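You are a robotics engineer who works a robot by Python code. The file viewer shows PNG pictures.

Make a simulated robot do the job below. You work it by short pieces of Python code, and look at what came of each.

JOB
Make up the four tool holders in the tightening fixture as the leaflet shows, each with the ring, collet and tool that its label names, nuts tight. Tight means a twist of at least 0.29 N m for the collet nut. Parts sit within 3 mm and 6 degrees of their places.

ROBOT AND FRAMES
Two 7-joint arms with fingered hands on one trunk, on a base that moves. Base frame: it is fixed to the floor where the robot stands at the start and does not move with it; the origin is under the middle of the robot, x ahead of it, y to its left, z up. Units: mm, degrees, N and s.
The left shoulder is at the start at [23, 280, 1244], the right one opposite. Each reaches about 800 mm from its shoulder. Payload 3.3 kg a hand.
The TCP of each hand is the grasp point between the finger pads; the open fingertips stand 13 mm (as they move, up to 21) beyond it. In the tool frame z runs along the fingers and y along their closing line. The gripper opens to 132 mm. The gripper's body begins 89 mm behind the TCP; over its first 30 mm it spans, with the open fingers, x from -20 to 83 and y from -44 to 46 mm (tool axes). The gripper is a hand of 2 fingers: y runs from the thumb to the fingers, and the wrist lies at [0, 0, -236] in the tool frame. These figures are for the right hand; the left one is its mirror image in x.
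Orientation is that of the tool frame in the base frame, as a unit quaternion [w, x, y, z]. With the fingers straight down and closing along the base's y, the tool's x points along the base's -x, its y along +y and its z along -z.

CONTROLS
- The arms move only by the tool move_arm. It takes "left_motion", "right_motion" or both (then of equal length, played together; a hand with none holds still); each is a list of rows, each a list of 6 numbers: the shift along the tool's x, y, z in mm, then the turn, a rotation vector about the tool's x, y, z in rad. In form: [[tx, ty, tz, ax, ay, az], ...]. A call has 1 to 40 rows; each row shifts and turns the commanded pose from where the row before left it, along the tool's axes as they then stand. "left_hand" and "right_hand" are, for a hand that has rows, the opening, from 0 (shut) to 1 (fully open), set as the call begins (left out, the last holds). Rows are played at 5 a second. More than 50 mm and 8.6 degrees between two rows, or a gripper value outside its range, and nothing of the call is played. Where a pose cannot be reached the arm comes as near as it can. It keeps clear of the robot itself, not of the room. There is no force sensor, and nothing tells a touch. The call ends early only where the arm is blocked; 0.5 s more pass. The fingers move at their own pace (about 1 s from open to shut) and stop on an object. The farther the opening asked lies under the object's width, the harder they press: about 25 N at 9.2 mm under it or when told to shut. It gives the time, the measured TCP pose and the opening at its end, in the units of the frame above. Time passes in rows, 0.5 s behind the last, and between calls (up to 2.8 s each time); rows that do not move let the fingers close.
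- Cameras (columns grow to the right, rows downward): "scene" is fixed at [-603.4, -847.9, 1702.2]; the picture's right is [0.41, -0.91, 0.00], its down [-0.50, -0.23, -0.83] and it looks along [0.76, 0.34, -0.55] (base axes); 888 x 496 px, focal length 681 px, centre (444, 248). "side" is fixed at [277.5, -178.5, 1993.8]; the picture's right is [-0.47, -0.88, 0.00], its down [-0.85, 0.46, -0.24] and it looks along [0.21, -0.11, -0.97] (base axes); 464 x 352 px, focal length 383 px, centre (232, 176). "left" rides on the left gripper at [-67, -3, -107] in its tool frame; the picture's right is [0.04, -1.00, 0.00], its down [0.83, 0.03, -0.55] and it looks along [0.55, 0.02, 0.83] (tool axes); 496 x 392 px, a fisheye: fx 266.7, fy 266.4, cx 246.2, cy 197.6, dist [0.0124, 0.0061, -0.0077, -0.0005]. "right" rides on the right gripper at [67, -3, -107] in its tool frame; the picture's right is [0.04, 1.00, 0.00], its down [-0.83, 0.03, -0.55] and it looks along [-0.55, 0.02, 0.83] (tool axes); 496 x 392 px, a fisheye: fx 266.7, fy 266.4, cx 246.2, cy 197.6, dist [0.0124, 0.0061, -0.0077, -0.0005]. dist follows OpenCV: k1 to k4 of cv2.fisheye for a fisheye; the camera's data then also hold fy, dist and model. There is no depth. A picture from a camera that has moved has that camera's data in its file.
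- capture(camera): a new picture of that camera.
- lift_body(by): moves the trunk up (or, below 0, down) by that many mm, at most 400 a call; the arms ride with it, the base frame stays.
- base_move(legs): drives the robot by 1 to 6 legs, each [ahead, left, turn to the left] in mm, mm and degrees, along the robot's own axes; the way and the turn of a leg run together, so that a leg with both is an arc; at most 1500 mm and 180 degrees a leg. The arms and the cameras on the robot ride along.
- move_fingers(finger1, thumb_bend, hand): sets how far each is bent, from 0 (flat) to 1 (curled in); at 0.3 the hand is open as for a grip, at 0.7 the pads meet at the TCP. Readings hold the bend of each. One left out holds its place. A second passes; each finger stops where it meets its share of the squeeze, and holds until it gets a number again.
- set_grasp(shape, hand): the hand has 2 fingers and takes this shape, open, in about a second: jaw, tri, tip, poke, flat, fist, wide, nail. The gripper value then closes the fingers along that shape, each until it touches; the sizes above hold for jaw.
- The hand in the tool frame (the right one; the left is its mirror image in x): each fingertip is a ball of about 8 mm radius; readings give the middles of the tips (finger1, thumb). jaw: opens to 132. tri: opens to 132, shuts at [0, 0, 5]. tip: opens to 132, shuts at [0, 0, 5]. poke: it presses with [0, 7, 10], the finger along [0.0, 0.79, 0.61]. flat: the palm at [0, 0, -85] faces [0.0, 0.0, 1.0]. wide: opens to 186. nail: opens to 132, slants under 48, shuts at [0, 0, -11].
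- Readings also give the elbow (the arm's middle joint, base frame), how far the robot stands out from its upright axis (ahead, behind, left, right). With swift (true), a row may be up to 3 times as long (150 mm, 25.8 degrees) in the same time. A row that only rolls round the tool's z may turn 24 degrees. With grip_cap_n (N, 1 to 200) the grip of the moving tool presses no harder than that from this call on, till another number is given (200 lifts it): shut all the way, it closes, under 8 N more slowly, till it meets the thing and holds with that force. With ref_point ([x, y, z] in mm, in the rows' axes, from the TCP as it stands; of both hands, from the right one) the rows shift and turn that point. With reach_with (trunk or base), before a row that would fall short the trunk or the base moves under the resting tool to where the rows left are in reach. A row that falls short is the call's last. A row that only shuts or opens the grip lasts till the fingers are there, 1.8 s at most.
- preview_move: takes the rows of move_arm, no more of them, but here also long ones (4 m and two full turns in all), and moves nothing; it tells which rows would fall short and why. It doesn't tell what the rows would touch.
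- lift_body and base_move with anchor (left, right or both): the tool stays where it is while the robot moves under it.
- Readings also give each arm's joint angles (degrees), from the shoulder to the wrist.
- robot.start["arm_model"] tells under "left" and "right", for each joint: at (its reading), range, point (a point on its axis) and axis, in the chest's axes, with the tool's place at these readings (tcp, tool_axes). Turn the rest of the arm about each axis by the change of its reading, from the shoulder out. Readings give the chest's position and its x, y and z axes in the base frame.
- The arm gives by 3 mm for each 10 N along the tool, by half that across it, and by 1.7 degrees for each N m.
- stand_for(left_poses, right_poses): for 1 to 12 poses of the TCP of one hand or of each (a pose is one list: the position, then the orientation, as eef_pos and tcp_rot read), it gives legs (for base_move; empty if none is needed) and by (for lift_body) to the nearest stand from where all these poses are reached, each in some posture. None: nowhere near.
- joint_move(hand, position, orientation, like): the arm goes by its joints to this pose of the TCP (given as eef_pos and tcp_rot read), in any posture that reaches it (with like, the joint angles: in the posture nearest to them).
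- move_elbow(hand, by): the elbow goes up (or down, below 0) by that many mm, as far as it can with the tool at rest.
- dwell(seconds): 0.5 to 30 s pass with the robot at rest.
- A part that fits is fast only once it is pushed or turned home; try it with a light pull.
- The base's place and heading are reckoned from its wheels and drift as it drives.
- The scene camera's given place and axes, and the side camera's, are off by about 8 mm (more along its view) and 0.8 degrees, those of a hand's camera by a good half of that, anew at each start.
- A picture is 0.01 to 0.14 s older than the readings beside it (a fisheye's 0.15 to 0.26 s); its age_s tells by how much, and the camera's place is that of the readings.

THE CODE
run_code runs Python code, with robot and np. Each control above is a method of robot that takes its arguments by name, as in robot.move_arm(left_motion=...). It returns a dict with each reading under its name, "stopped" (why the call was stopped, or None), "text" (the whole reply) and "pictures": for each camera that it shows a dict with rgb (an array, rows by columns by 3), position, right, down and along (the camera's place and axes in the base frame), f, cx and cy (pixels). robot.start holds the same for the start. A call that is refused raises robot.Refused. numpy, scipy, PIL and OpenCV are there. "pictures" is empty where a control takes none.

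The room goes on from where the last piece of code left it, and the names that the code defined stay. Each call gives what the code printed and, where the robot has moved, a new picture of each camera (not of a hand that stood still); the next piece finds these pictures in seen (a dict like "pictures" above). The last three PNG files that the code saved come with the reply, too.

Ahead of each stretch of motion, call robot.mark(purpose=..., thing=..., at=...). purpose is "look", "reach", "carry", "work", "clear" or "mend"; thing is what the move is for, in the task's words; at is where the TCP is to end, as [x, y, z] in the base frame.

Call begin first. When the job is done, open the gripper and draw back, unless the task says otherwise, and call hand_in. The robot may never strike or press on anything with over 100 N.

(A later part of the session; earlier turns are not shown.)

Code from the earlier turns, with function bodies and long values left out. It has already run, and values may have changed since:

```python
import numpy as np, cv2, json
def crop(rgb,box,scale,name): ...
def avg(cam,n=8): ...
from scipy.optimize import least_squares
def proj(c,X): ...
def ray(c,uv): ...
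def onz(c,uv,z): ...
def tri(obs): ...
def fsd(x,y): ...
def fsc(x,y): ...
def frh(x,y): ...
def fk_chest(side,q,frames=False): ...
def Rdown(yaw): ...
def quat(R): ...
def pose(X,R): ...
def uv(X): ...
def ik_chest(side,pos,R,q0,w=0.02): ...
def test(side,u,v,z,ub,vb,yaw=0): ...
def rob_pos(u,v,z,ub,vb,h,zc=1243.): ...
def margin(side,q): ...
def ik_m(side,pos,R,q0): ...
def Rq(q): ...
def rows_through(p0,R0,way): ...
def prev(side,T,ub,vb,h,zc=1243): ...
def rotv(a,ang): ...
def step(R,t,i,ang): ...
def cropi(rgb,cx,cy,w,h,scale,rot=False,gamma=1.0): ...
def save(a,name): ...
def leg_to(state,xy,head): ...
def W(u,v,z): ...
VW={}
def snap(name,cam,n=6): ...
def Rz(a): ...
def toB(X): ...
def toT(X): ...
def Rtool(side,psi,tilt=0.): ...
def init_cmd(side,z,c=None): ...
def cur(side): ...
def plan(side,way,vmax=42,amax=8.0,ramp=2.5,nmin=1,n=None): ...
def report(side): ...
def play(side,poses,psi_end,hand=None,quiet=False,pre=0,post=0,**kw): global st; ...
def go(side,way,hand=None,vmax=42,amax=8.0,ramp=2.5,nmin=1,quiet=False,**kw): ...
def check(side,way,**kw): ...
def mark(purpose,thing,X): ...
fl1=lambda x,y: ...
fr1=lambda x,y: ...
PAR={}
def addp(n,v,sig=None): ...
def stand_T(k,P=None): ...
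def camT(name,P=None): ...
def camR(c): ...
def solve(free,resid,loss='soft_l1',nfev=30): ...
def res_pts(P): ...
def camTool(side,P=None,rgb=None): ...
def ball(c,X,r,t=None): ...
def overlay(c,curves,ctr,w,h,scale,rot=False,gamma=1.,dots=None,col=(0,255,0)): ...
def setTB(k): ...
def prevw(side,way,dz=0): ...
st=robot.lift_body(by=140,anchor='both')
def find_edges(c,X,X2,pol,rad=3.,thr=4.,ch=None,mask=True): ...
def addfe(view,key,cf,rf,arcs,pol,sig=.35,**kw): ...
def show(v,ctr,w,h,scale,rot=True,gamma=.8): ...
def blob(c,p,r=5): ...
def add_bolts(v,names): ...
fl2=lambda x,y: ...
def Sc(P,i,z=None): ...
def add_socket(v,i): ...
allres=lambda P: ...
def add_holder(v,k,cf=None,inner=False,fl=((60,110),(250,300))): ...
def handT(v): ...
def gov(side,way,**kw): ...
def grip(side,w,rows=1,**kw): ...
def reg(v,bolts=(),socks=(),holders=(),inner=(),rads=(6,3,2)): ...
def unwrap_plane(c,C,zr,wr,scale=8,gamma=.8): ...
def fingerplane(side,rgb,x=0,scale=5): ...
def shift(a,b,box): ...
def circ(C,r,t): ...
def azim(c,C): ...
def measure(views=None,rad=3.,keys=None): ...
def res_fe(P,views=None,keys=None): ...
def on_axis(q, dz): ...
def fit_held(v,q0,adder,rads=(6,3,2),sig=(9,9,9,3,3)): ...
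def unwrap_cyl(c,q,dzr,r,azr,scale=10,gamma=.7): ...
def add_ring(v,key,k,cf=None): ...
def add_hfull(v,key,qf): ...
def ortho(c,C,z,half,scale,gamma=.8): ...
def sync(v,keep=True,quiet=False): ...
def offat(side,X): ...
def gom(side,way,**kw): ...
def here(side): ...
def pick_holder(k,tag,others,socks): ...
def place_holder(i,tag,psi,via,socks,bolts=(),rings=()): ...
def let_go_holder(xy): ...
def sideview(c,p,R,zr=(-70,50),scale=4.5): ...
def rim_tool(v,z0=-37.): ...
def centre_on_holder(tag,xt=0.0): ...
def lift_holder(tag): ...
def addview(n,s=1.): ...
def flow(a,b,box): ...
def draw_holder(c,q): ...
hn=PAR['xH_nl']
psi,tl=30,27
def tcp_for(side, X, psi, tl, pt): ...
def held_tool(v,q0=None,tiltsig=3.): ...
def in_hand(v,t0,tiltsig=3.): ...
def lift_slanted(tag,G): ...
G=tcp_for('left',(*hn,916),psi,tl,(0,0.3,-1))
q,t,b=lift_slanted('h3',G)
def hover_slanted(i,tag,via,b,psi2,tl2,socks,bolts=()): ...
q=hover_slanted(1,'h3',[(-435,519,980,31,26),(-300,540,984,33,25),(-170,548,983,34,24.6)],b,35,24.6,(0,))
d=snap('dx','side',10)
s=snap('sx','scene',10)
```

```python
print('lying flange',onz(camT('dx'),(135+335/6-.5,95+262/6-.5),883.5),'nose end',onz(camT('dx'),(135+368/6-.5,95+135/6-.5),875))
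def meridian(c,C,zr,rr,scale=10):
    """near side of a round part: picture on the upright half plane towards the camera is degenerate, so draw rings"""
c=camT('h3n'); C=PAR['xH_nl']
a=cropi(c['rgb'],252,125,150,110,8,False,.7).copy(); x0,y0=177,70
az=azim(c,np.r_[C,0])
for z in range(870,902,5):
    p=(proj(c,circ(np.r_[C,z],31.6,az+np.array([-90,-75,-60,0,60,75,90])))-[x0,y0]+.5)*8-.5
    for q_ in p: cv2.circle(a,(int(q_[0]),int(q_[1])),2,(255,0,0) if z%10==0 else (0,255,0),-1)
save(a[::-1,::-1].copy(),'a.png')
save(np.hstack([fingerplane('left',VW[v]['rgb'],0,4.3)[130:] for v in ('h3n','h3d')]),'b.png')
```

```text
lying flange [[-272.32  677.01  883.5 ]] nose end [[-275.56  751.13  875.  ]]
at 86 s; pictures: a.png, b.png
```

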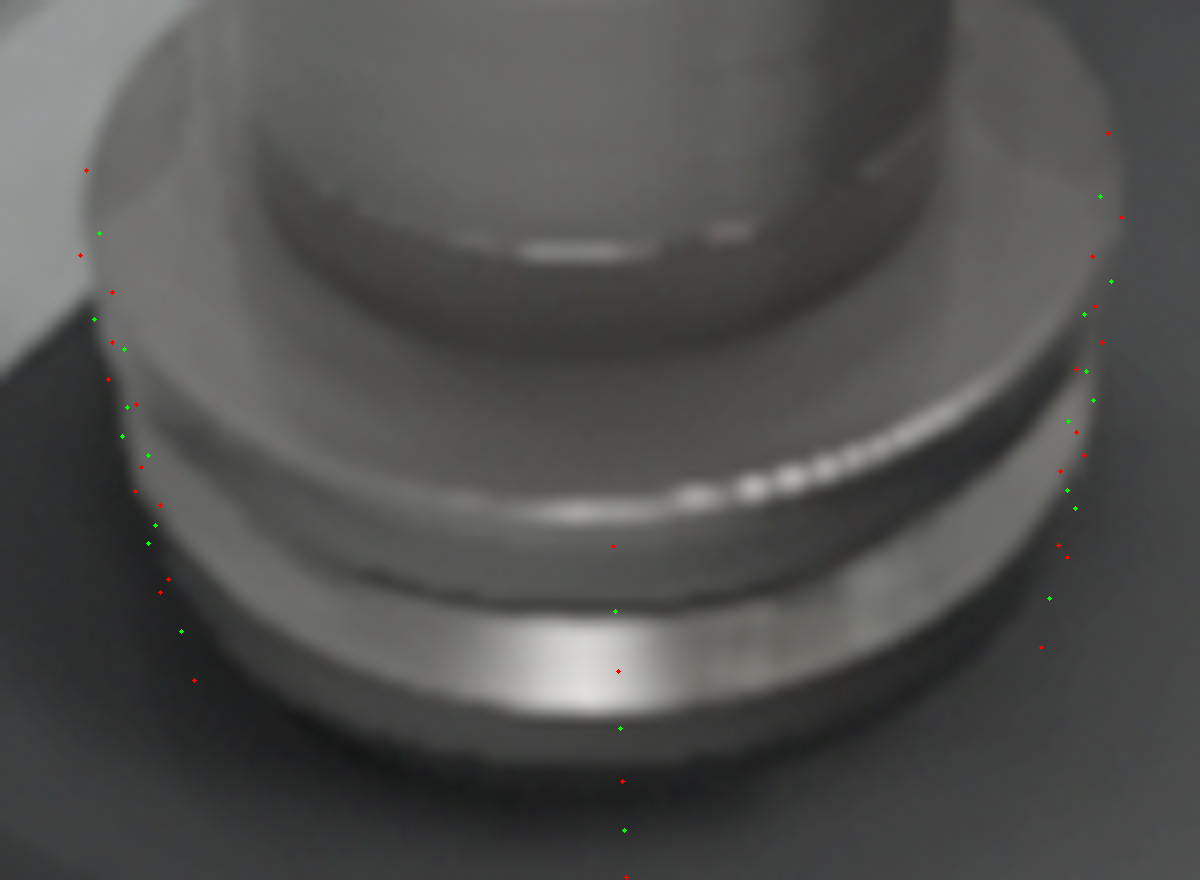

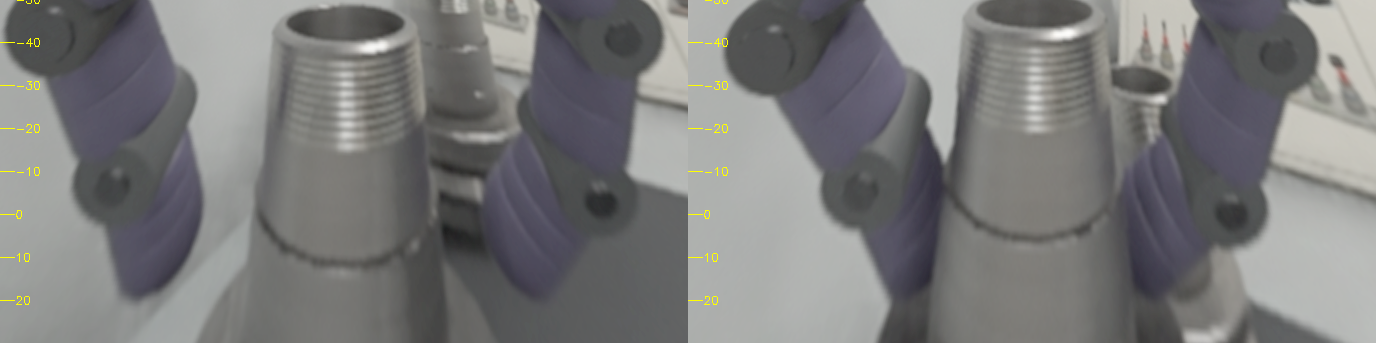

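```python
hf=PAR['xH_fl']
def rim_tool(v,z0=-37.,x0=(0,0)):
    side=VW[v]['cam']; c=camTool(side,rgb=VW[v]['rgb']); x=np.array([*x0,z0],float); r=PAR['Hg'][1]
    for rad in (14,8,5,3,2):
        t=np.arange(0,360,3.); ok,p,n=find_edges(c,circ(x,r,t),circ(x,r+.3,t),1,rad,6)
        x=least_squares(lambda x:((proj(c,circ(x,r,t[ok]))-p[ok])*n[ok]).sum(1),x,loss='soft_l1',f_scale=.3).x
    return x
mark('reach','tool holder',(*hf,890))
gom('left',[(-130,550,995,25,18),(-300,590,1005,8,5),(hf[0]+25,hf[1]-2,998,0,0),(*hf,975),(*hf,891)],hand=88/132,vmax=38,ramp=3,post=1)
v='h4a'; snap(v,'left',4); print(rim_tool(v,-63.4))
addview(v); add_hfull(v,'q',lambda P:np.r_[P['xH_fl'],P['Hg'][0],0,0])
for rad in (12,6,3,2): measure([v],rad); solve(['v_'+v],lambda P:res_fe(P,[v]))
sync(v); save(show(v,(248,196),496,392,2),'a.png')
```

```text
left cmd [-474.54  626.79  889.64    0.      0.  ] read-cmd [ 3.87 -1.07  1.66] rot [-0.21 -0.08 -0.37] w 86.2 J [69, 65, -124, 51, -41, 22, 16] zc 1389.4 stop None
[ -0.41  -0.3  -65.24]
sync h4a hand [-469.9   625.64  889.62] OFF [ 4.64 -1.15 -0.03] rot [-0.1  -0.05 -0.37]
at 90 s; pictures: scene, left, side, a.png
```

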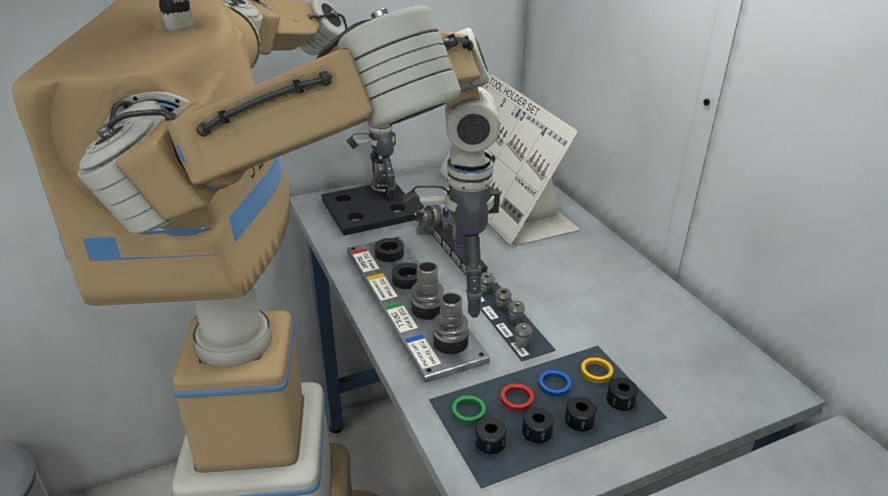

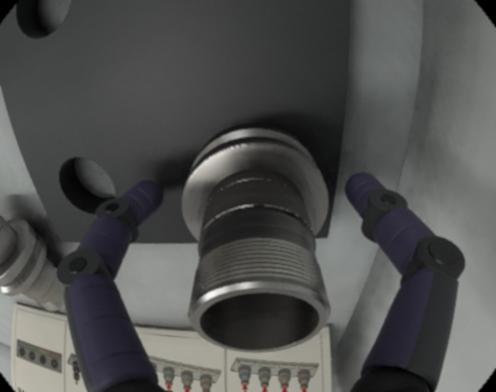

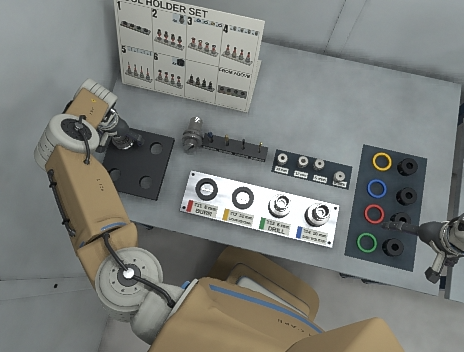

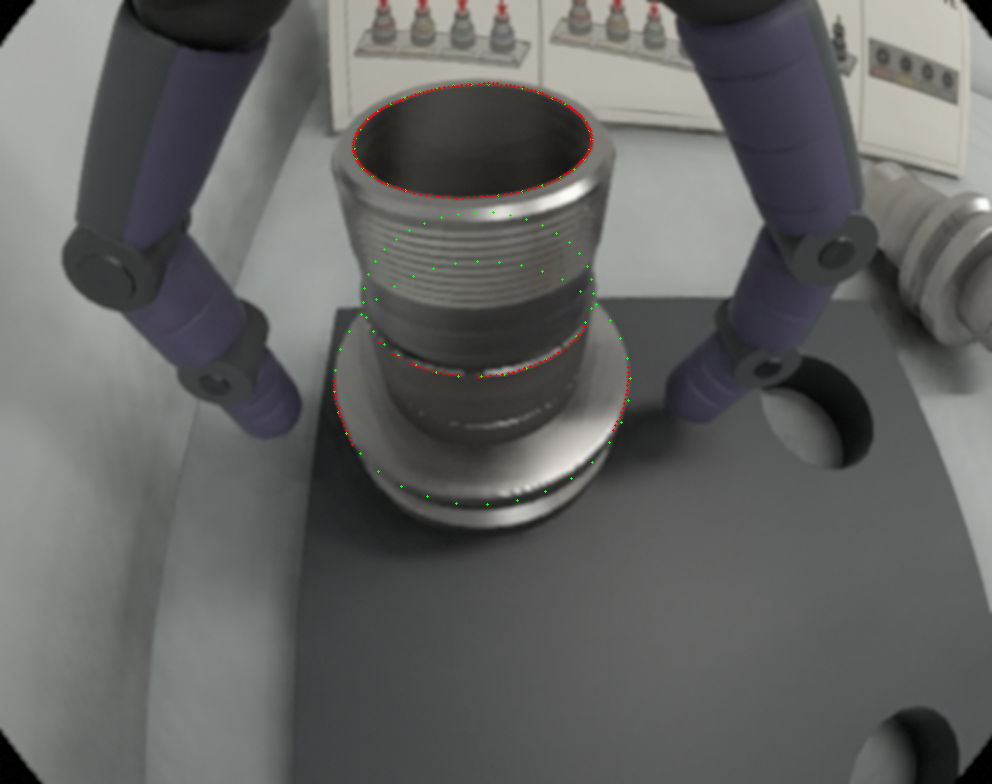

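```python
c=cur('left'); go('left',[c[:3]+[-.5,.8,0]],vmax=3,quiet=True)
c=cur('left'); snap('t0','left',2); print('before',rim_tool('t0',-65))
grip('left',50,rows=2); snap('t1','left',2); x0=rim_tool('t1',-65); print('gripped',x0,st['left_fingertips'],flow('t0','t1',(55,150,100,195)))
mark('work','tool holder',(*hf,884))
for dz in (3,6):
    go('left',[c[:3]-[0,0,dz]],vmax=3,post=1,quiet=True); snap('t2','left',2); x=rim_tool('t2',-66,x0[:2])
    print(dz,'rim',x,'slip',x0[2]-x[2],'w',st['left_width'],'read z',st['left_eef_pos'][2],st['left_fingertips'],flow('t1','t2',(55,150,100,195)))
    if x0[2]-x[2]>2.5 or abs(x[0]-x0[0])>1.5: break
```

```text
before [ -0.07  -1.66 -64.45]
left cmd [-475.04  627.59  889.64    0.      0.  ] read-cmd [3.59 0.65 1.66] rot [-0.21 -0.08 -0.41] w 56.8 J [69, 65, -124, 51, -40, 23, 16] zc 1389.4 stop None
gripped [ -1.62  -1.54 -65.08] [[0.2, 35.3, 4.5], [-0.2, -38.0, 4.4]] [-1.16 -1.58  0.96]
3 rim [ -1.53  -1.42 -65.38] slip 0.29904725538989396 w 57.0 read z 890.2 [[0.2, 35.3, 4.5], [-0.2, -38.0, 4.4]] [-0.3   0.23  0.98]
6 rim [ -1.3   -1.47 -66.13] slip 1.0478846785346576 w 57.0 read z 890.5 [[0.2, 35.3, 4.5], [-0.2, -38.0, 4.4]] [-1.29  0.86  0.97]
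at 95 s; pictures: scene, left, side
```

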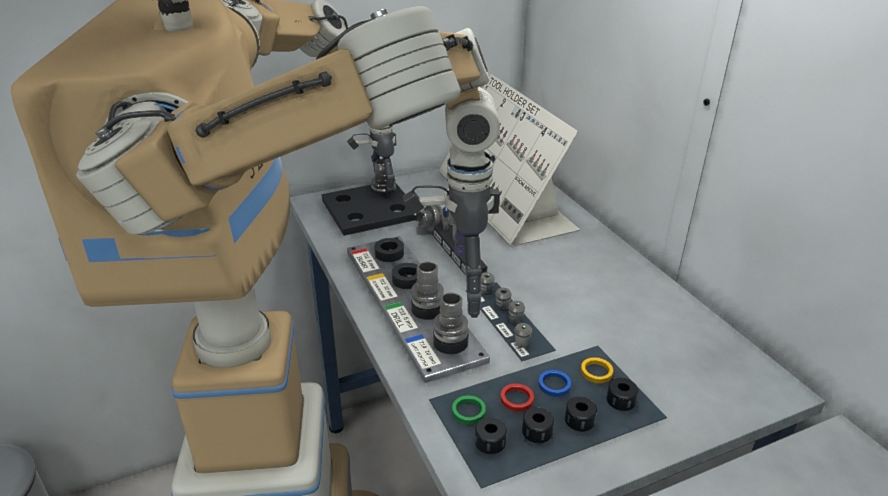

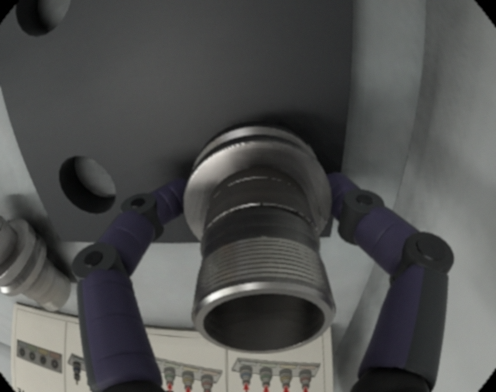

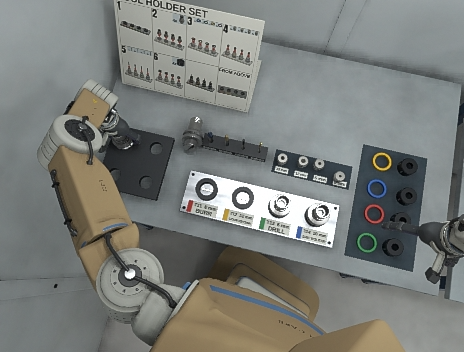

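```python
for dz in (9,):
    go('left',[c[:3]-[0,0,dz]],vmax=3,post=2,quiet=True); snap('t2','left',2); x=rim_tool('t2',-66,x0[:2])
    print(dz,'rim',x,'slip',x0[2]-x[2],'w',st['left_width'],'read z',st['left_eef_pos'][2],st['left_fingertips'],flow('t1','t2',(55,150,100,195)))
```

```text
9 rim [ -1.81  -1.67 -67.49] slip 2.41449665658331 w 56.9 read z 887.4 [[-0.7, 35.2, 3.6], [-0.2, -38.0, 4.4]] [-2.76  1.21  0.97]
at 96 s; pictures: scene, side
```

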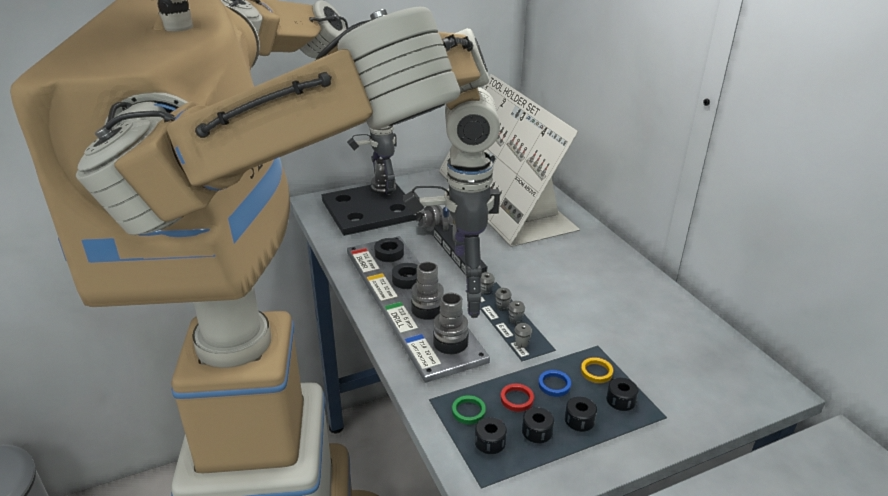

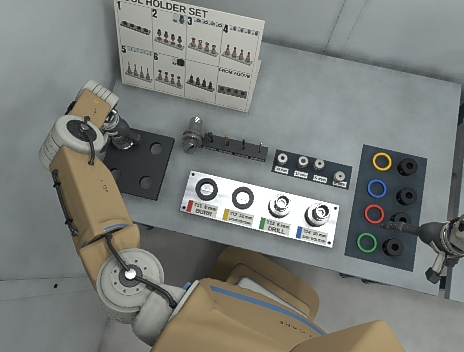

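```python
mark('carry','tool holder',(*hf,940))
for dz,vm,po in ((9,4,2),(24,5,1),(50,9,1)):
    go('left',[c[:3]+[0,0,dz]],vmax=vm,post=po,quiet=True); snap('t3','left',2); x=rim_tool('t3',x[2],x[:2])
    print(dz,'rim',x,'w',st['left_width'],'read z',st['left_eef_pos'][2],st['left_fingertips'])
    if abs(x[2]+65.5)>3.5 or abs(x[0]+1.6)>3.5 or abs(st['left_width']-57)>1.5: raise RuntimeError('slipping')
v='h4d'; snap(v,'left',3); q,t,b=in_hand(v,x)
s=snap('h4s','scene',10); s['cam']='sc'; s['stand']=0
save(np.hstack([unwrap_plane(camT('h4s'),q,(880,950),36,7),show(v,(253,240),200,245,2)]),'a.png'); print('scene azimuth',azim(camT('h4s'),q))
```

```text
9 rim [ -2.59  -1.23 -65.46] w 57.3 read z 900.6 [[0.4, 34.3, 5.0], [-0.2, -38.0, 4.4]]
24 rim [ -7.13   0.04 -67.65] w 57.3 read z 915.6 [[0.4, 34.3, 5.0], [-0.2, -38.0, 4.4]]
Traceback (most recent call last):
  File "code59", line 6, in <module>
    if abs(x[2]+65.5)>3.5 or abs(x[0]+1.6)>3.5 or abs(st['left_width']-57)>1.5: raise RuntimeError('slipping')
                                                                                ^^^^^^^^^^^^^^^^^^^^^^^^^^^^^^
RuntimeError: slipping
at 99 s; pictures: scene, left, side
```

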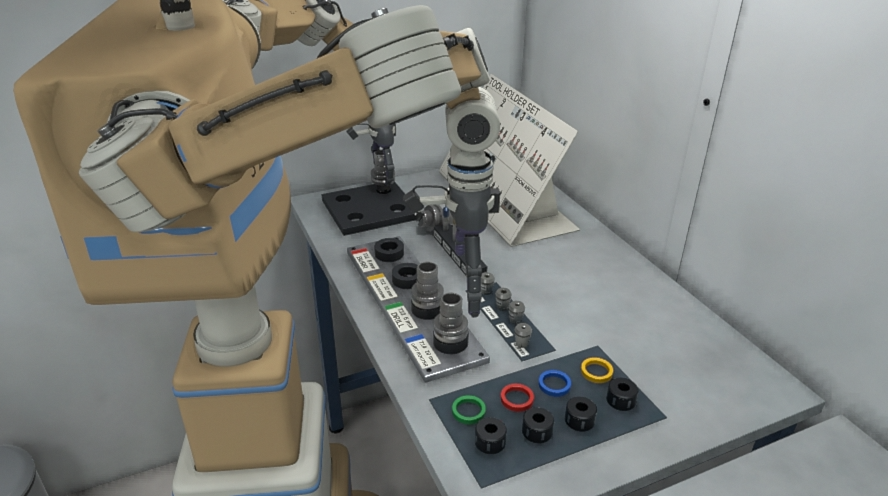

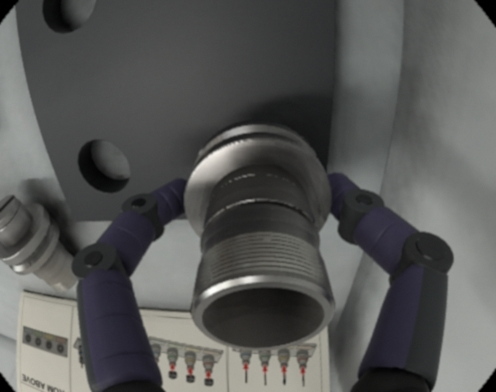

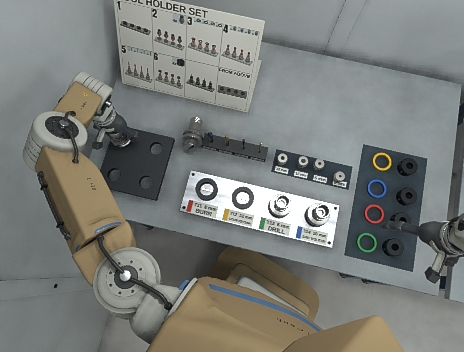

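```python
def holder_in_tool(v,q0,tiltsig=6.):
    """fit in the tool frame turned upright (x, -y, -z): q = top, lean"""
    side=VW[v]['cam']; m=camTool(side,rgb=VW[v]['rgb']); F=np.diag([1.,-1,-1]); c=dict(m); c['position']=F@m['position']; c['R']=F@m['R']
    q=np.array(q0,float); feats=[(0,PAR['Hg'][1],[(-180,175)],1,6,.35),(-54.1,PAR['Hg'][4],[(45,100),(260,315)],0,5,.5),(PAR['Hg2'][2],PAR['Hg2'][3],[(-65,65)],-1,4,.4)]
    for rad in (10,6,4,2.5,2):
        M=[]
        for dz,r,arcs,pol,thr,sg_ in feats:
            C=on_axis(q,dz); az=azim(c,C)
            for a,b_ in arcs:
                t_=az+np.arange(a,b_,3.); ok,p,n=find_edges(c,circ(C,r,t_),circ(C,r+.3,t_),pol,rad,thr); M.append((dz,r,t_[ok],p[ok],n[ok]/sg_))
        f=lambda q:np.concatenate([((proj(c,circ(on_axis(q,dz),r,t_))-p)*n).sum(1) for dz,r,t_,p,n in M if len(t_)]+[(q[3:]-q0[3:])/tiltsig])
        r_=least_squares(f,q,loss='soft_l1'); q=r_.x
    return q,np.median(np.abs(r_.fun)),c,M
snap('t4','left',3)
for v in ('h4a','t1','t2','t3','t4'):
    q,e,c_,M=holder_in_tool(v,np.array([-1.6,1.5,65.5,0,0])); print(v,q,'groove',on_axis(q,-63.6)[:3],round(e,2))
print(flow('t1','t4',(215,120,300,160)),flow('t1','t4',(215,280,310,345)))
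save(np.hstack([cropi(VW[n]['rgb'],258,235,190,250,2.4,True,.7) for n in ('t1','t4')]+[overlay(c_,[circ(on_axis(q,m[0]),m[1],np.arange(0,360,8)) for m in M],(258,235),190,250,2.4,True,.7,dots=np.concatenate([m[3] for m in M]))]),'a.png')
```

```text
h4a [-0.35  0.3  65.2  -0.05 -0.07] groove [-0.3   0.37  1.6 ] 0.49
t1 [-1.6   1.54 65.07  0.04 -0.1 ] groove [-1.64  1.65  1.47] 0.51
t2 [-1.82  1.67 67.5   0.09 -0.01] groove [-1.92  1.68  3.9 ] 0.44
t3 [-4.71  0.36 66.68 -4.21 -1.71] groove [-0.04  2.26  3.28] 1.43
t4 [-4.86  0.33 66.86 -4.29 -1.83] groove [-0.1   2.36  3.47] 1.41
[-0.2  -1.09  0.99] [-1.57 -1.74  0.94]
at 99 s; pictures: a.png
```

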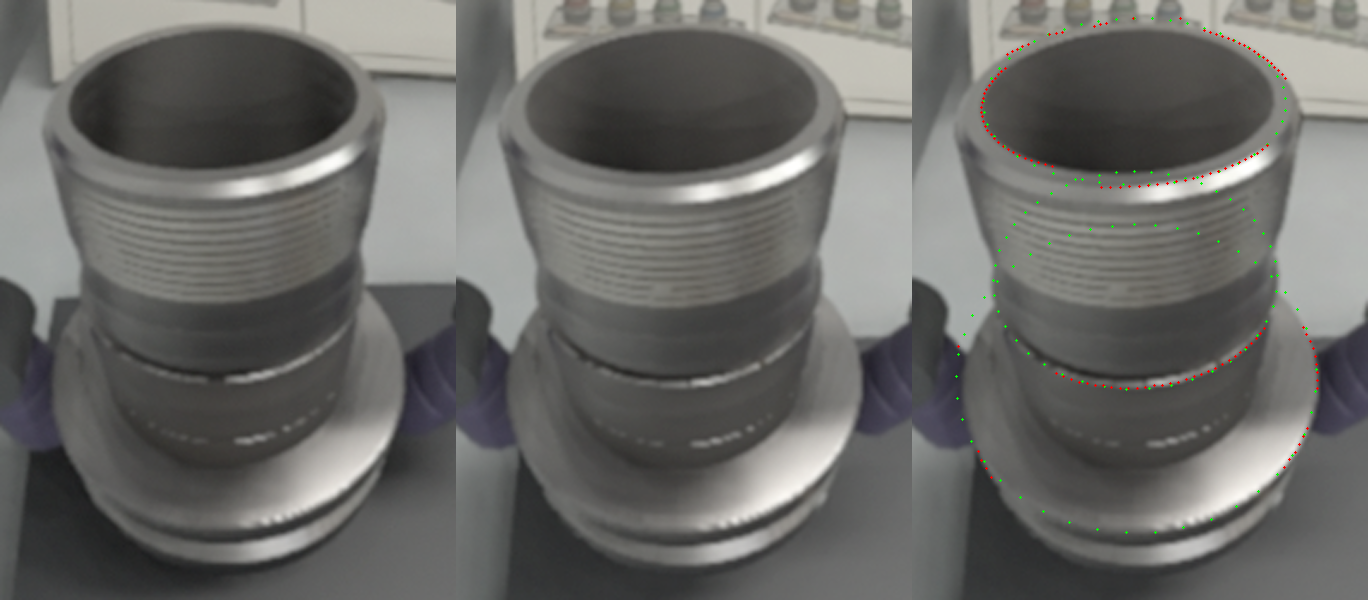

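```python
import inspect
def holder_in_tool(v,q0,tiltsig=3.,rads=(4,3,2,2)):
    side=VW[v]['cam']; m=camTool(side,rgb=VW[v]['rgb']); F=np.diag([1.,-1,-1]); c=dict(m); c['position']=F@m['position']; c['R']=F@m['R']
    q=np.array(q0,float); q0=q.copy(); feats=[(0,PAR['Hg'][1],[(-180,175)],1,6,.35),(-54.1,PAR['Hg'][4],[(45,100),(260,315)],0,5,.5),(PAR['Hg2'][2],PAR['Hg2'][3],[(-65,65)],-1,4,.4)]
    for rad in rads:
        M=[]
        for dz,r,arcs,pol,thr,sg_ in feats:
            C=on_axis(q,dz); az=azim(c,C)
            for a,b_ in arcs:
                t_=az+np.arange(a,b_,3.); ok,p,n=find_edges(c,circ(C,r,t_),circ(C,r+.3,t_),pol,rad,thr); M.append((dz,r,t_[ok],p[ok],n[ok]/sg_))
        f=lambda q:np.concatenate([((proj(c,circ(on_axis(q,dz),r,t_))-p)*n).sum(1) for dz,r,t_,p,n in M if len(t_)]+[(q[3:]-q0[3:])/tiltsig])
        r_=least_squares(f,q,loss='soft_l1'); q=r_.x
    e=np.median(np.abs(r_.fun)); print(v,'in tool',q,'bottom',on_axis(q,-102.4)[:3],'fit',round(e,2),'w',VW[v]['width']); return q,e
FL=np.array([1,-1,-1.])
qh,e=holder_in_tool('t4',[-1.6,1.5,65,0,0])
go('left',[c[:3]+[0,0,54]],vmax=8,post=1)
v='h4d'; snap(v,'left',3); qh,e=holder_in_tool(v,qh); addview(v); p,R=handT(v); q=np.r_[p+R@(qh[:3]*FL),0,0]
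s=snap('h4s','scene',12); s['cam']='sc'; s['stand']=0
a=unwrap_plane(camT('h4s'),q,(880,935),30,8,1.); save(np.clip((a.astype(float)-15)*1.7,0,255).astype(np.uint8),'a.png'); print('scene azimuth',azim(camT('h4s'),q))
```

```text
t4 in tool [-2.54  1.26 65.37 -0.3  -0.31] bottom [ -2.01   1.82 -37.03] fit 0.56 w 57.3
left cmd [-475.04  627.59  943.64    0.      0.  ] read-cmd [3.21 0.31 1.46] rot [-0.17 -0.19 -0.26] w 57.3 J [82, 73, -122, 61, -53, 16, 12] zc 1388.6 stop None
h4d in tool [-2.19  1.26 65.34 -0.09 -0.37] bottom [ -2.02   1.92 -37.06] fit 0.56 w 57.3
scene azimuth -18.555768559690716
at 101 s; pictures: scene, left, side, a.png
```

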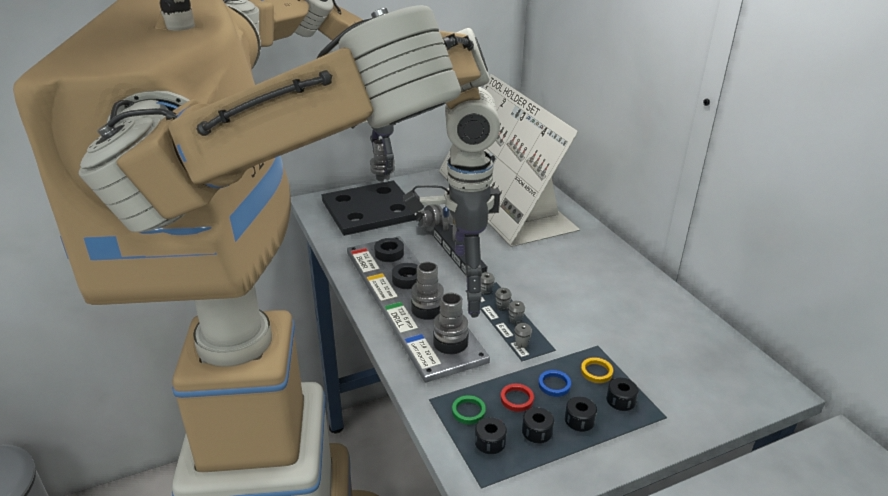

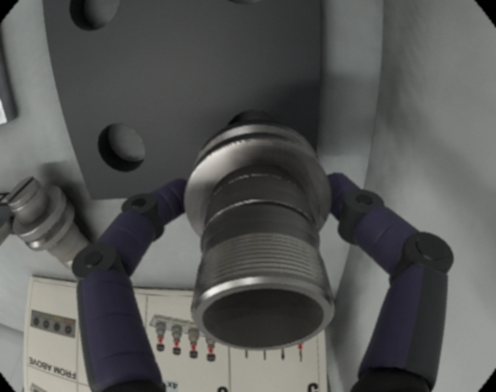

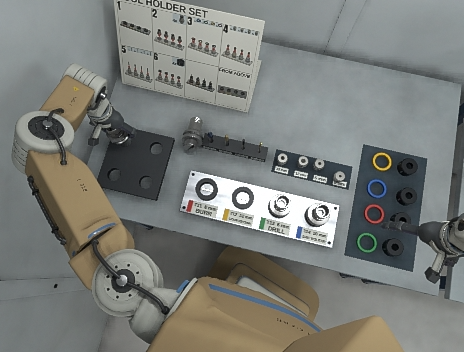

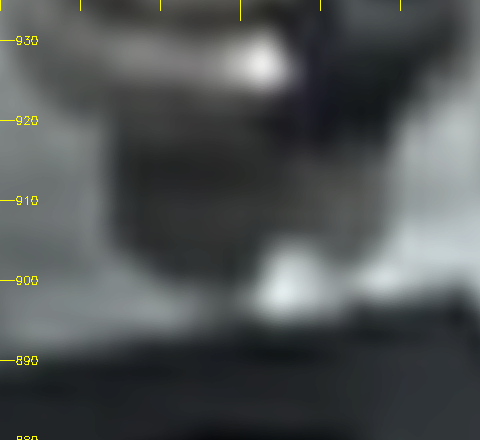

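```python
C=Sc(PAR,1); bt=on_axis(qh,-102.4)[:3]*FL
G=tcp_for('left',(C[0],C[1],900),1,0,bt); mark('carry','tool holder',G-[0,0,32])
gom('left',[(-400,590,946,0),(-300,562,946,0),(-170,552,945,1),(*G,1)],vmax=22,ramp=5,post=2)
v='h4e'; snap(v,'left',3); qh,e=holder_in_tool(v,qh); reg(v,('boltNL','boltFL'),(0,)); sync(v)
p,R=handT(v); b=p+R@(on_axis(qh,-102.4)[:3]*FL); print('bottom',b,'error',C-b)
```

```text
left cmd [-79.12 540.81 934.39   1.     0.  ] read-cmd [5.47 1.04 9.81] rot [ 0.13 -0.32 -0.03] w 32.2 J [80, 34, -111, 108, -66, -16, 90] zc 1388.8 stop None
h4e in tool [-3.34 -0.69 66.86 -0.4  -2.73] bottom [ -2.63   4.18 -35.43] fit 1.23 w 32.2
h4e [ 1.15 -0.56 -0.49 -0.08 -0.23 -0.  ] n 113 med px 0.2736294239824919
sync h4e hand [-71.1  539.15 941.69] OFF [ 8.01 -1.65  7.3 ] rot [-0.03 -0.56 -0.15]
bottom [-74.89 536.44 906.23] error [ -0.33  -0.43 -17.15]
at 106 s; pictures: scene, left, side
```

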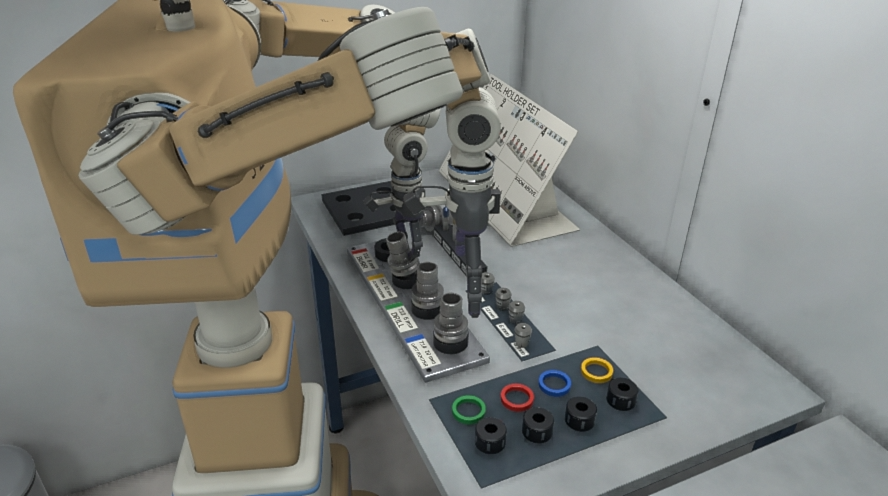

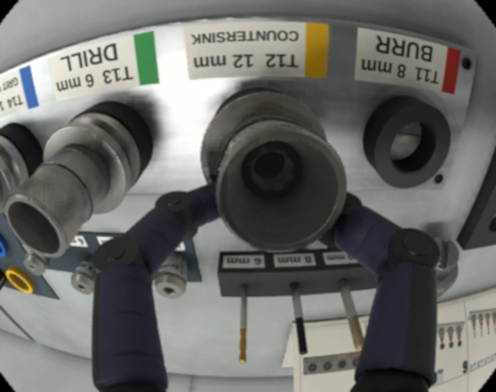

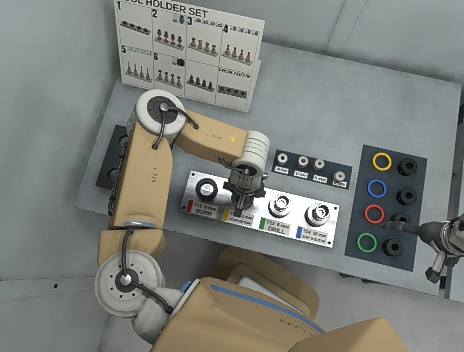

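```python
print(st['left_fingertips'],st['left_bend'])
s=snap('sy','scene',10); s['cam']='sc'; s['stand']=0; snap('ry','right',6); snap('ly','left',4); d=snap('dy','side',8); d['cam']='sd'; d['stand']=0
addview('ry'); pr=proj(camT('ry'),[-75,530,930])[0]
save(np.hstack([cropi(s['rgb'],403,255,70,80,8,False,.7),cropi(VW['ry']['rgb'],pr[0],pr[1],70,80,8,True,.7)]),'a.png')
save(np.hstack([cropi(VW['ly']['rgb'],265,170,230,220,2.8,True,.65),cropi(d['rgb'],243,192,70,77,8,False,.7)]),'b.png')
```

```text
[[-0.1, 15.9, 2.0], [0.2, -21.5, 2.6]] [0.67, 0.59]
at 106 s; pictures: a.png, b.png
```

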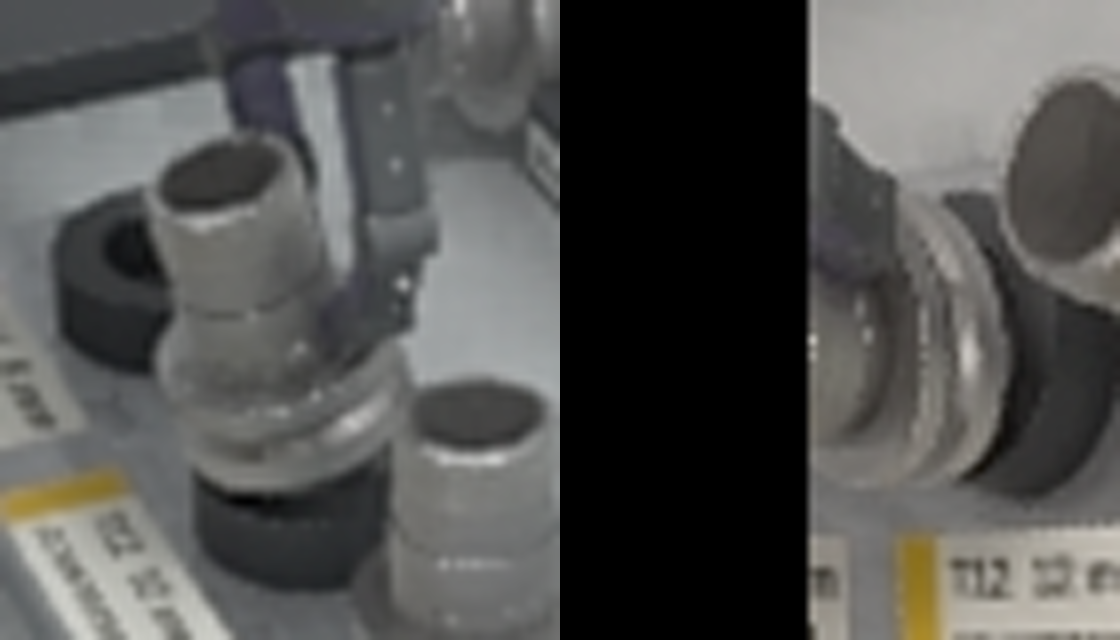

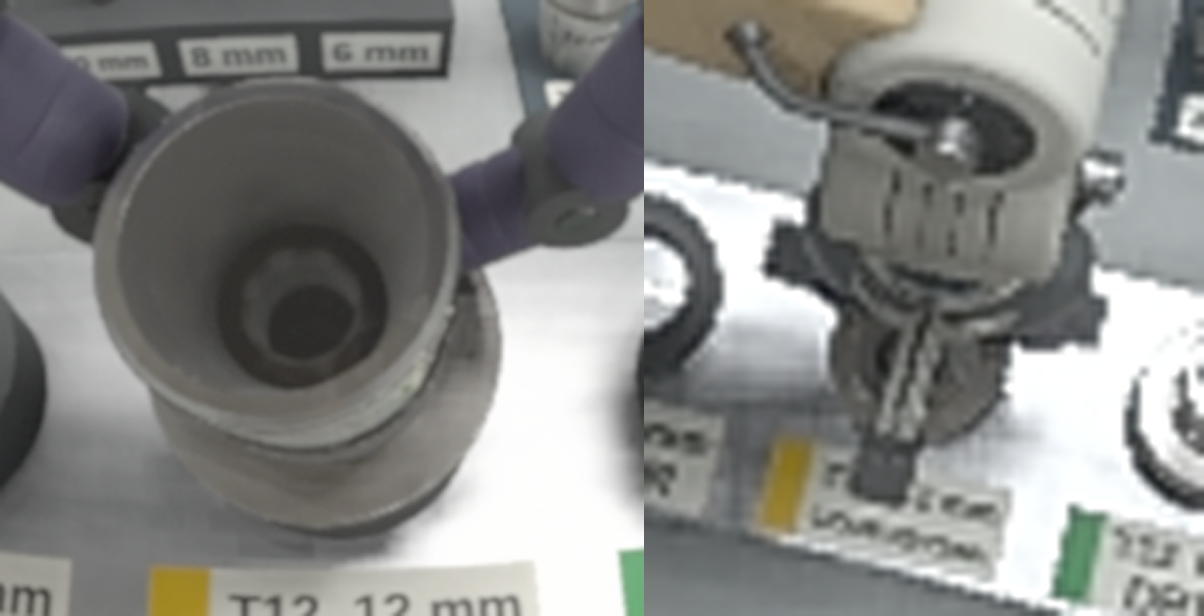

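```python
v='ly'; reg(v,('boltNL','boltFL'),(0,)); p,R=handT(v); print('hand',p)
# first guess from hand-picked centres
f_=lambda x,y:(380-x/2.8-.5,280-y/2.8-.5); fs=lambda x,y:(368+x/8-.5,215+y/8-.5)
top,e=tri([(camT(v),f_(275,258)),(camT('sy'),fs(218,172))]); print(top,e)
addp('q_ly',np.r_[top,-4,-16],[9,9,9,9,9]); qf=lambda P:P['q_ly']
addfe(v,'heldo',lambda P:on_axis(qf(P),-1.5),lambda P:20.,[(60,300)],0,thr=5,sig=.7)
addfe(v,'helds',lambda P:on_axis(qf(P),-27.6),lambda P:12.2,[(-180,175)],+1,thr=3,sig=.5)
addfe(v,'heldf',lambda P:on_axis(qf(P),-54.1),lambda P:31.6,[(-50,90)],+1,thr=8,sig=.6)
addfe('sy','heldi',lambda P:on_axis(qf(P),0),lambda P:16.2,[(-180,175)],+1,thr=5,sig=.4)
for rad in (9,6,4,3): measure([v,'sy'],rad,'held'); solve(['q_ly'],lambda P:res_fe(P,[v,'sy'],'held'))
q=PAR['q_ly']; print(q,'bottom',on_axis(q,-102.4)[:3],'socket',Sc(PAR,1))
B=circ(on_axis(q,-102.4),17.5,np.arange(0,360,45)); print(np.c_[np.arange(0,360,45),np.hypot(*(B[:,:2]-Sc(PAR,1)[:2]).T),B[:,2]])
print('finger tips',[p+R@np.array(x) for x in st['left_fingertips']])
cv=[circ(on_axis(q,dz),r,np.arange(0,360,8)) for dz,r in ((0,16.2),(-54.1,31.6),(-73,31.6),(-102.4,17.5))]
save(np.hstack([overlay(camT('sy'),cv+[circ(Sc(PAR,1),19.7,np.arange(0,360,20))],(403,255),70,77,8,False,.7),overlay(camT(v),cv[:2],(265,170),230,220,2.8,True,.65)]),'a.png')
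```

```text
ly [ 1.14 -0.56 -0.48 -0.08 -0.24 -0.  ] n 114 med px 0.2783402640211207
hand [-71.1  539.15 941.7 ]
[-78.96 512.56 979.67] [[0.2, 3.5], [-0.4, 0.3]]
[-79.93 515.71 978.92  -2.74 -10.8 ] bottom [-75.03 535.01 878.48] socket [-75.22 536.02 889.08]
[[  0.    17.71 879.31]
 [ 45.    16.71 881.38]
 [ 90.    16.19 881.75]
 [135.    16.58 880.21]
 [180.    17.31 877.64]
 [225.    17.84 875.57]
 [270.    18.2  875.2 ]
 [315.    18.27 876.75]]
finger tips [array([-55.18, 539.29, 939.85]), array([-92.58, 539.04, 938.88])]
at 106 s; pictures: a.png
```

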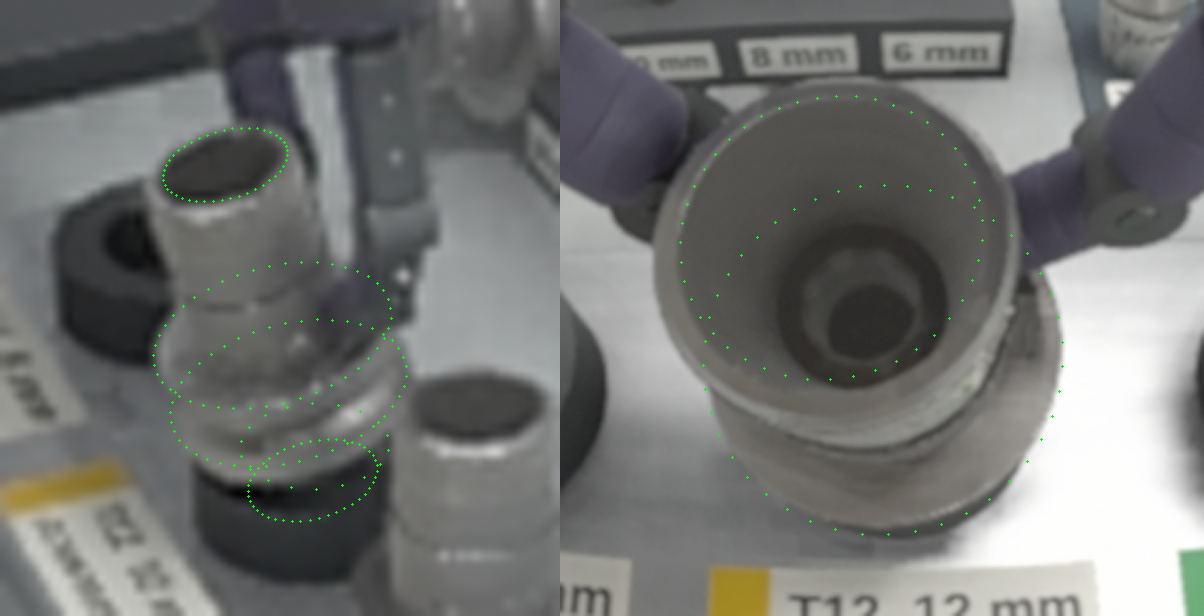

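```python
mark('mend','tool holder',(-75,537,948))
c=cur('left'); go('left',[c[:3]+[-3,-1,12]],hand=68/132,vmax=5,post=3)
v='h4g'; snap(v,'left',3); reg(v,('boltNL','boltFL'),(0,)); sync(v)
s=snap('sz','scene',6); s['cam']='sc'; s['stand']=0
save(np.hstack([unwrap_plane(camT('sz'),Sc(PAR,i),(860,1000),45,3.6) for i in (1,2)]),'a.png')
```

```text
left cmd [-82.12 539.81 946.39   1.     0.  ] read-cmd [ 4.2  -0.98  4.01] rot [-0.17 -0.19 -0.03] w 68.6 J [81, 35, -111, 109, -67, -16, 91] zc 1388.6 stop None
h4g [ 0.59  0.27  0.81 -0.07 -0.17 -0.01] n 116 med px 0.2693166882018985
sync h4g hand [-76.01 536.38 948.79] OFF [ 6.11 -3.43  2.4 ] rot [-0.37 -0.44 -0.09]
at 108 s; pictures: scene, left, side, a.png
```

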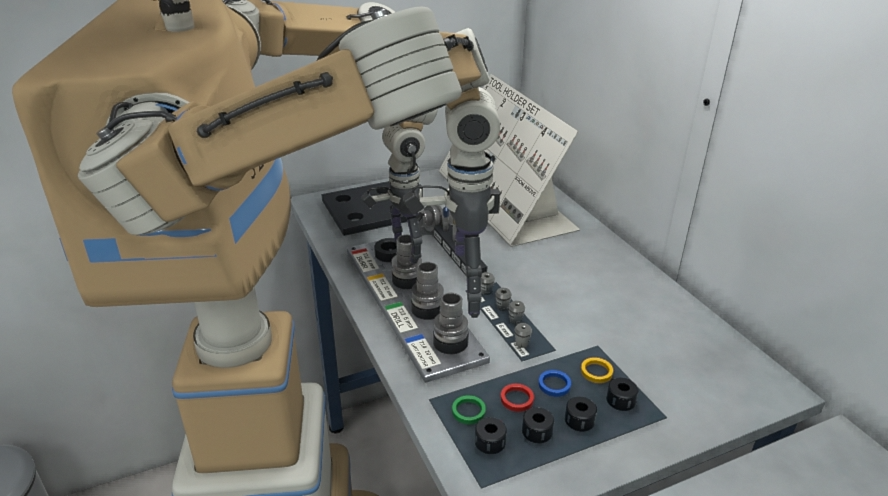

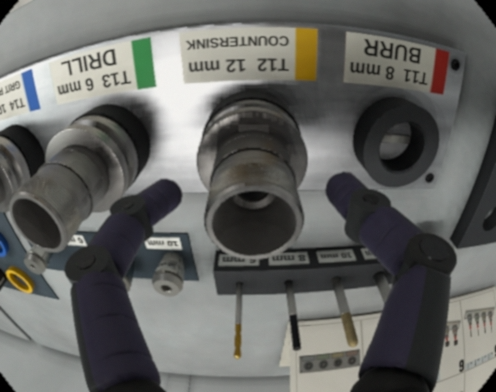

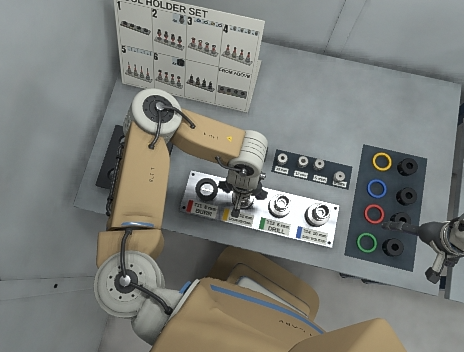

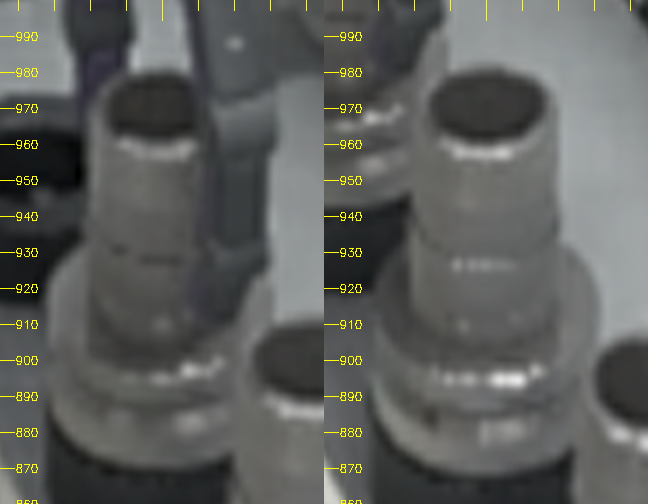

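```python
p,R=handT('h4g'); qh,e=holder_in_tool('h4g',np.r_[(R.T@(np.r_[Sc(PAR,1)[:2],970]-p))*FL,0,0],rads=(8,5,3,2)); print('T12 holder top',p+R@(qh[:3]*FL))
d=snap('dz','side',10); d['cam']='sd'; d['stand']=0
def lying(q,dz,r,t=np.arange(0,360,10)):   # q=[groove u,v,z, heading from +v (deg, to the left), pitch up]
    a=Rz(q[3])@np.array([0,np.cos(np.radians(q[4])),np.sin(np.radians(q[4]))]); e1=Rz(q[3])@np.array([1.,0,0]); e2=np.cross(e1,a); t=np.radians(t)
    return np.array(q[:3])+a*(dz+63.6)+r*(np.outer(np.cos(t),e1)+np.outer(np.sin(t),e2))
PROF=((0,19.5),(-30,21),(-54,31.6),(-73,31.6),(-102.4,17.5))
ql=np.array([-272,677,883.6,0,-8.])
def showl(ql):
    T=[]
    for v,w,h,sc_,rot in (('h4d',110,130,4,True),('t1',110,130,4,True),('s3g',0,0,0,0),('h4s',55,65,8,False)):
        if not w: continue
        if v in('t1',) and 'v_t1' not in PAR: addview(v); PAR['v_t1']=PAR['v_h4a'].copy()
        c=camT(v); ctr=proj(c,ql[:3]+[0,12,0])[0]; ctr[0]=max(ctr[0],w/2)
        T.append(overlay(c,[lying(ql,*a) for a in PROF],ctr,w,h,sc_,rot,.7))
    return np.hstack(T)
save(showl(ql),'a.png')
```

```text
h4g in tool [ 0.46 -0.38 20.87 -2.03 -0.13] bottom [  4.1   -0.14 -81.47] fit 1.31 w 68.6
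T12 holder top [-75.8  536.99 969.66]
at 108 s; pictures: a.png
```

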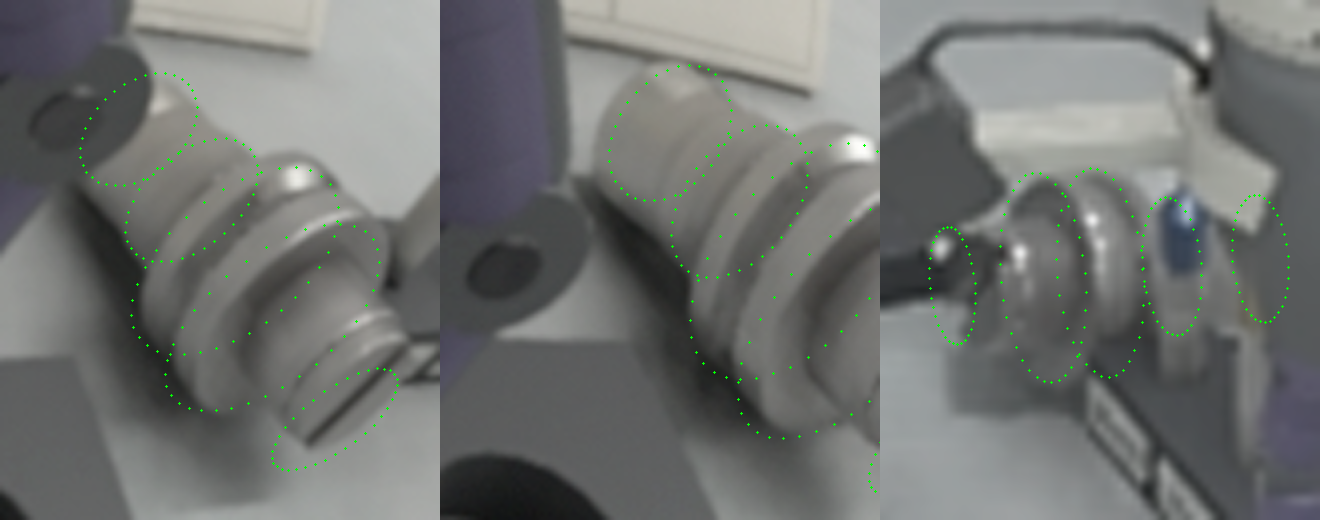

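```python
txt=prevw('left',[(-76,536,1005,0,0),(-273,721,1000),(-273,721,874),(-284,712,925),(-284,680,938,0,22),(-284,647,937,0,45),(-284,647,917,0,0),(-284,647,962,0,0),(-185,536,966)]); print(txt)
if txt.startswith('every'):
    mark('mend','fallen tool holder',(-273,721,945))
    gom('left',[(-77,537,990,0,0),(-110,565,1008),(-255,705,1002),(-273,721,975),(-273,721,945)],hand=62/132,vmax=36,ramp=3,post=2)
    v='la1'; snap(v,'left',4); addview(v)
    for k in ('T1top','T2top','T1b','T2b'): print(k,PAR[k],proj(camT(v),PAR[k]))
    c=camT(v); save(overlay(c,[lying(ql,*a) for a in PROF]+[np.array([PAR[k] for k in ('T1top','T2top','T1b','T2b','boltFL')])],(235,130),380,250,3.4,True,.7),'a.png')
```

```text
every row is in reach
left cmd [-277.82  722.82  943.35    0.      0.  ] read-cmd [ 3.19 -0.04  0.25] rot [-0.24 -0.34 -0.01] w 61.5 J [82, 44, -117, 52, -59, 15, 32] zc 1390.4 stop None
T1top [-210.86  686.8   951.27] [[102.37 146.3 ]]
T2top [-160.01  685.47  958.28] [[ 14.09 161.98]]
T1b [-209.69  683.74  884.64] [[149.59 100.77]]
T2b [-160.14  686.41  882.59] [[ 87.75 113.88]]
at 112 s; pictures: scene, left, side, a.png
```

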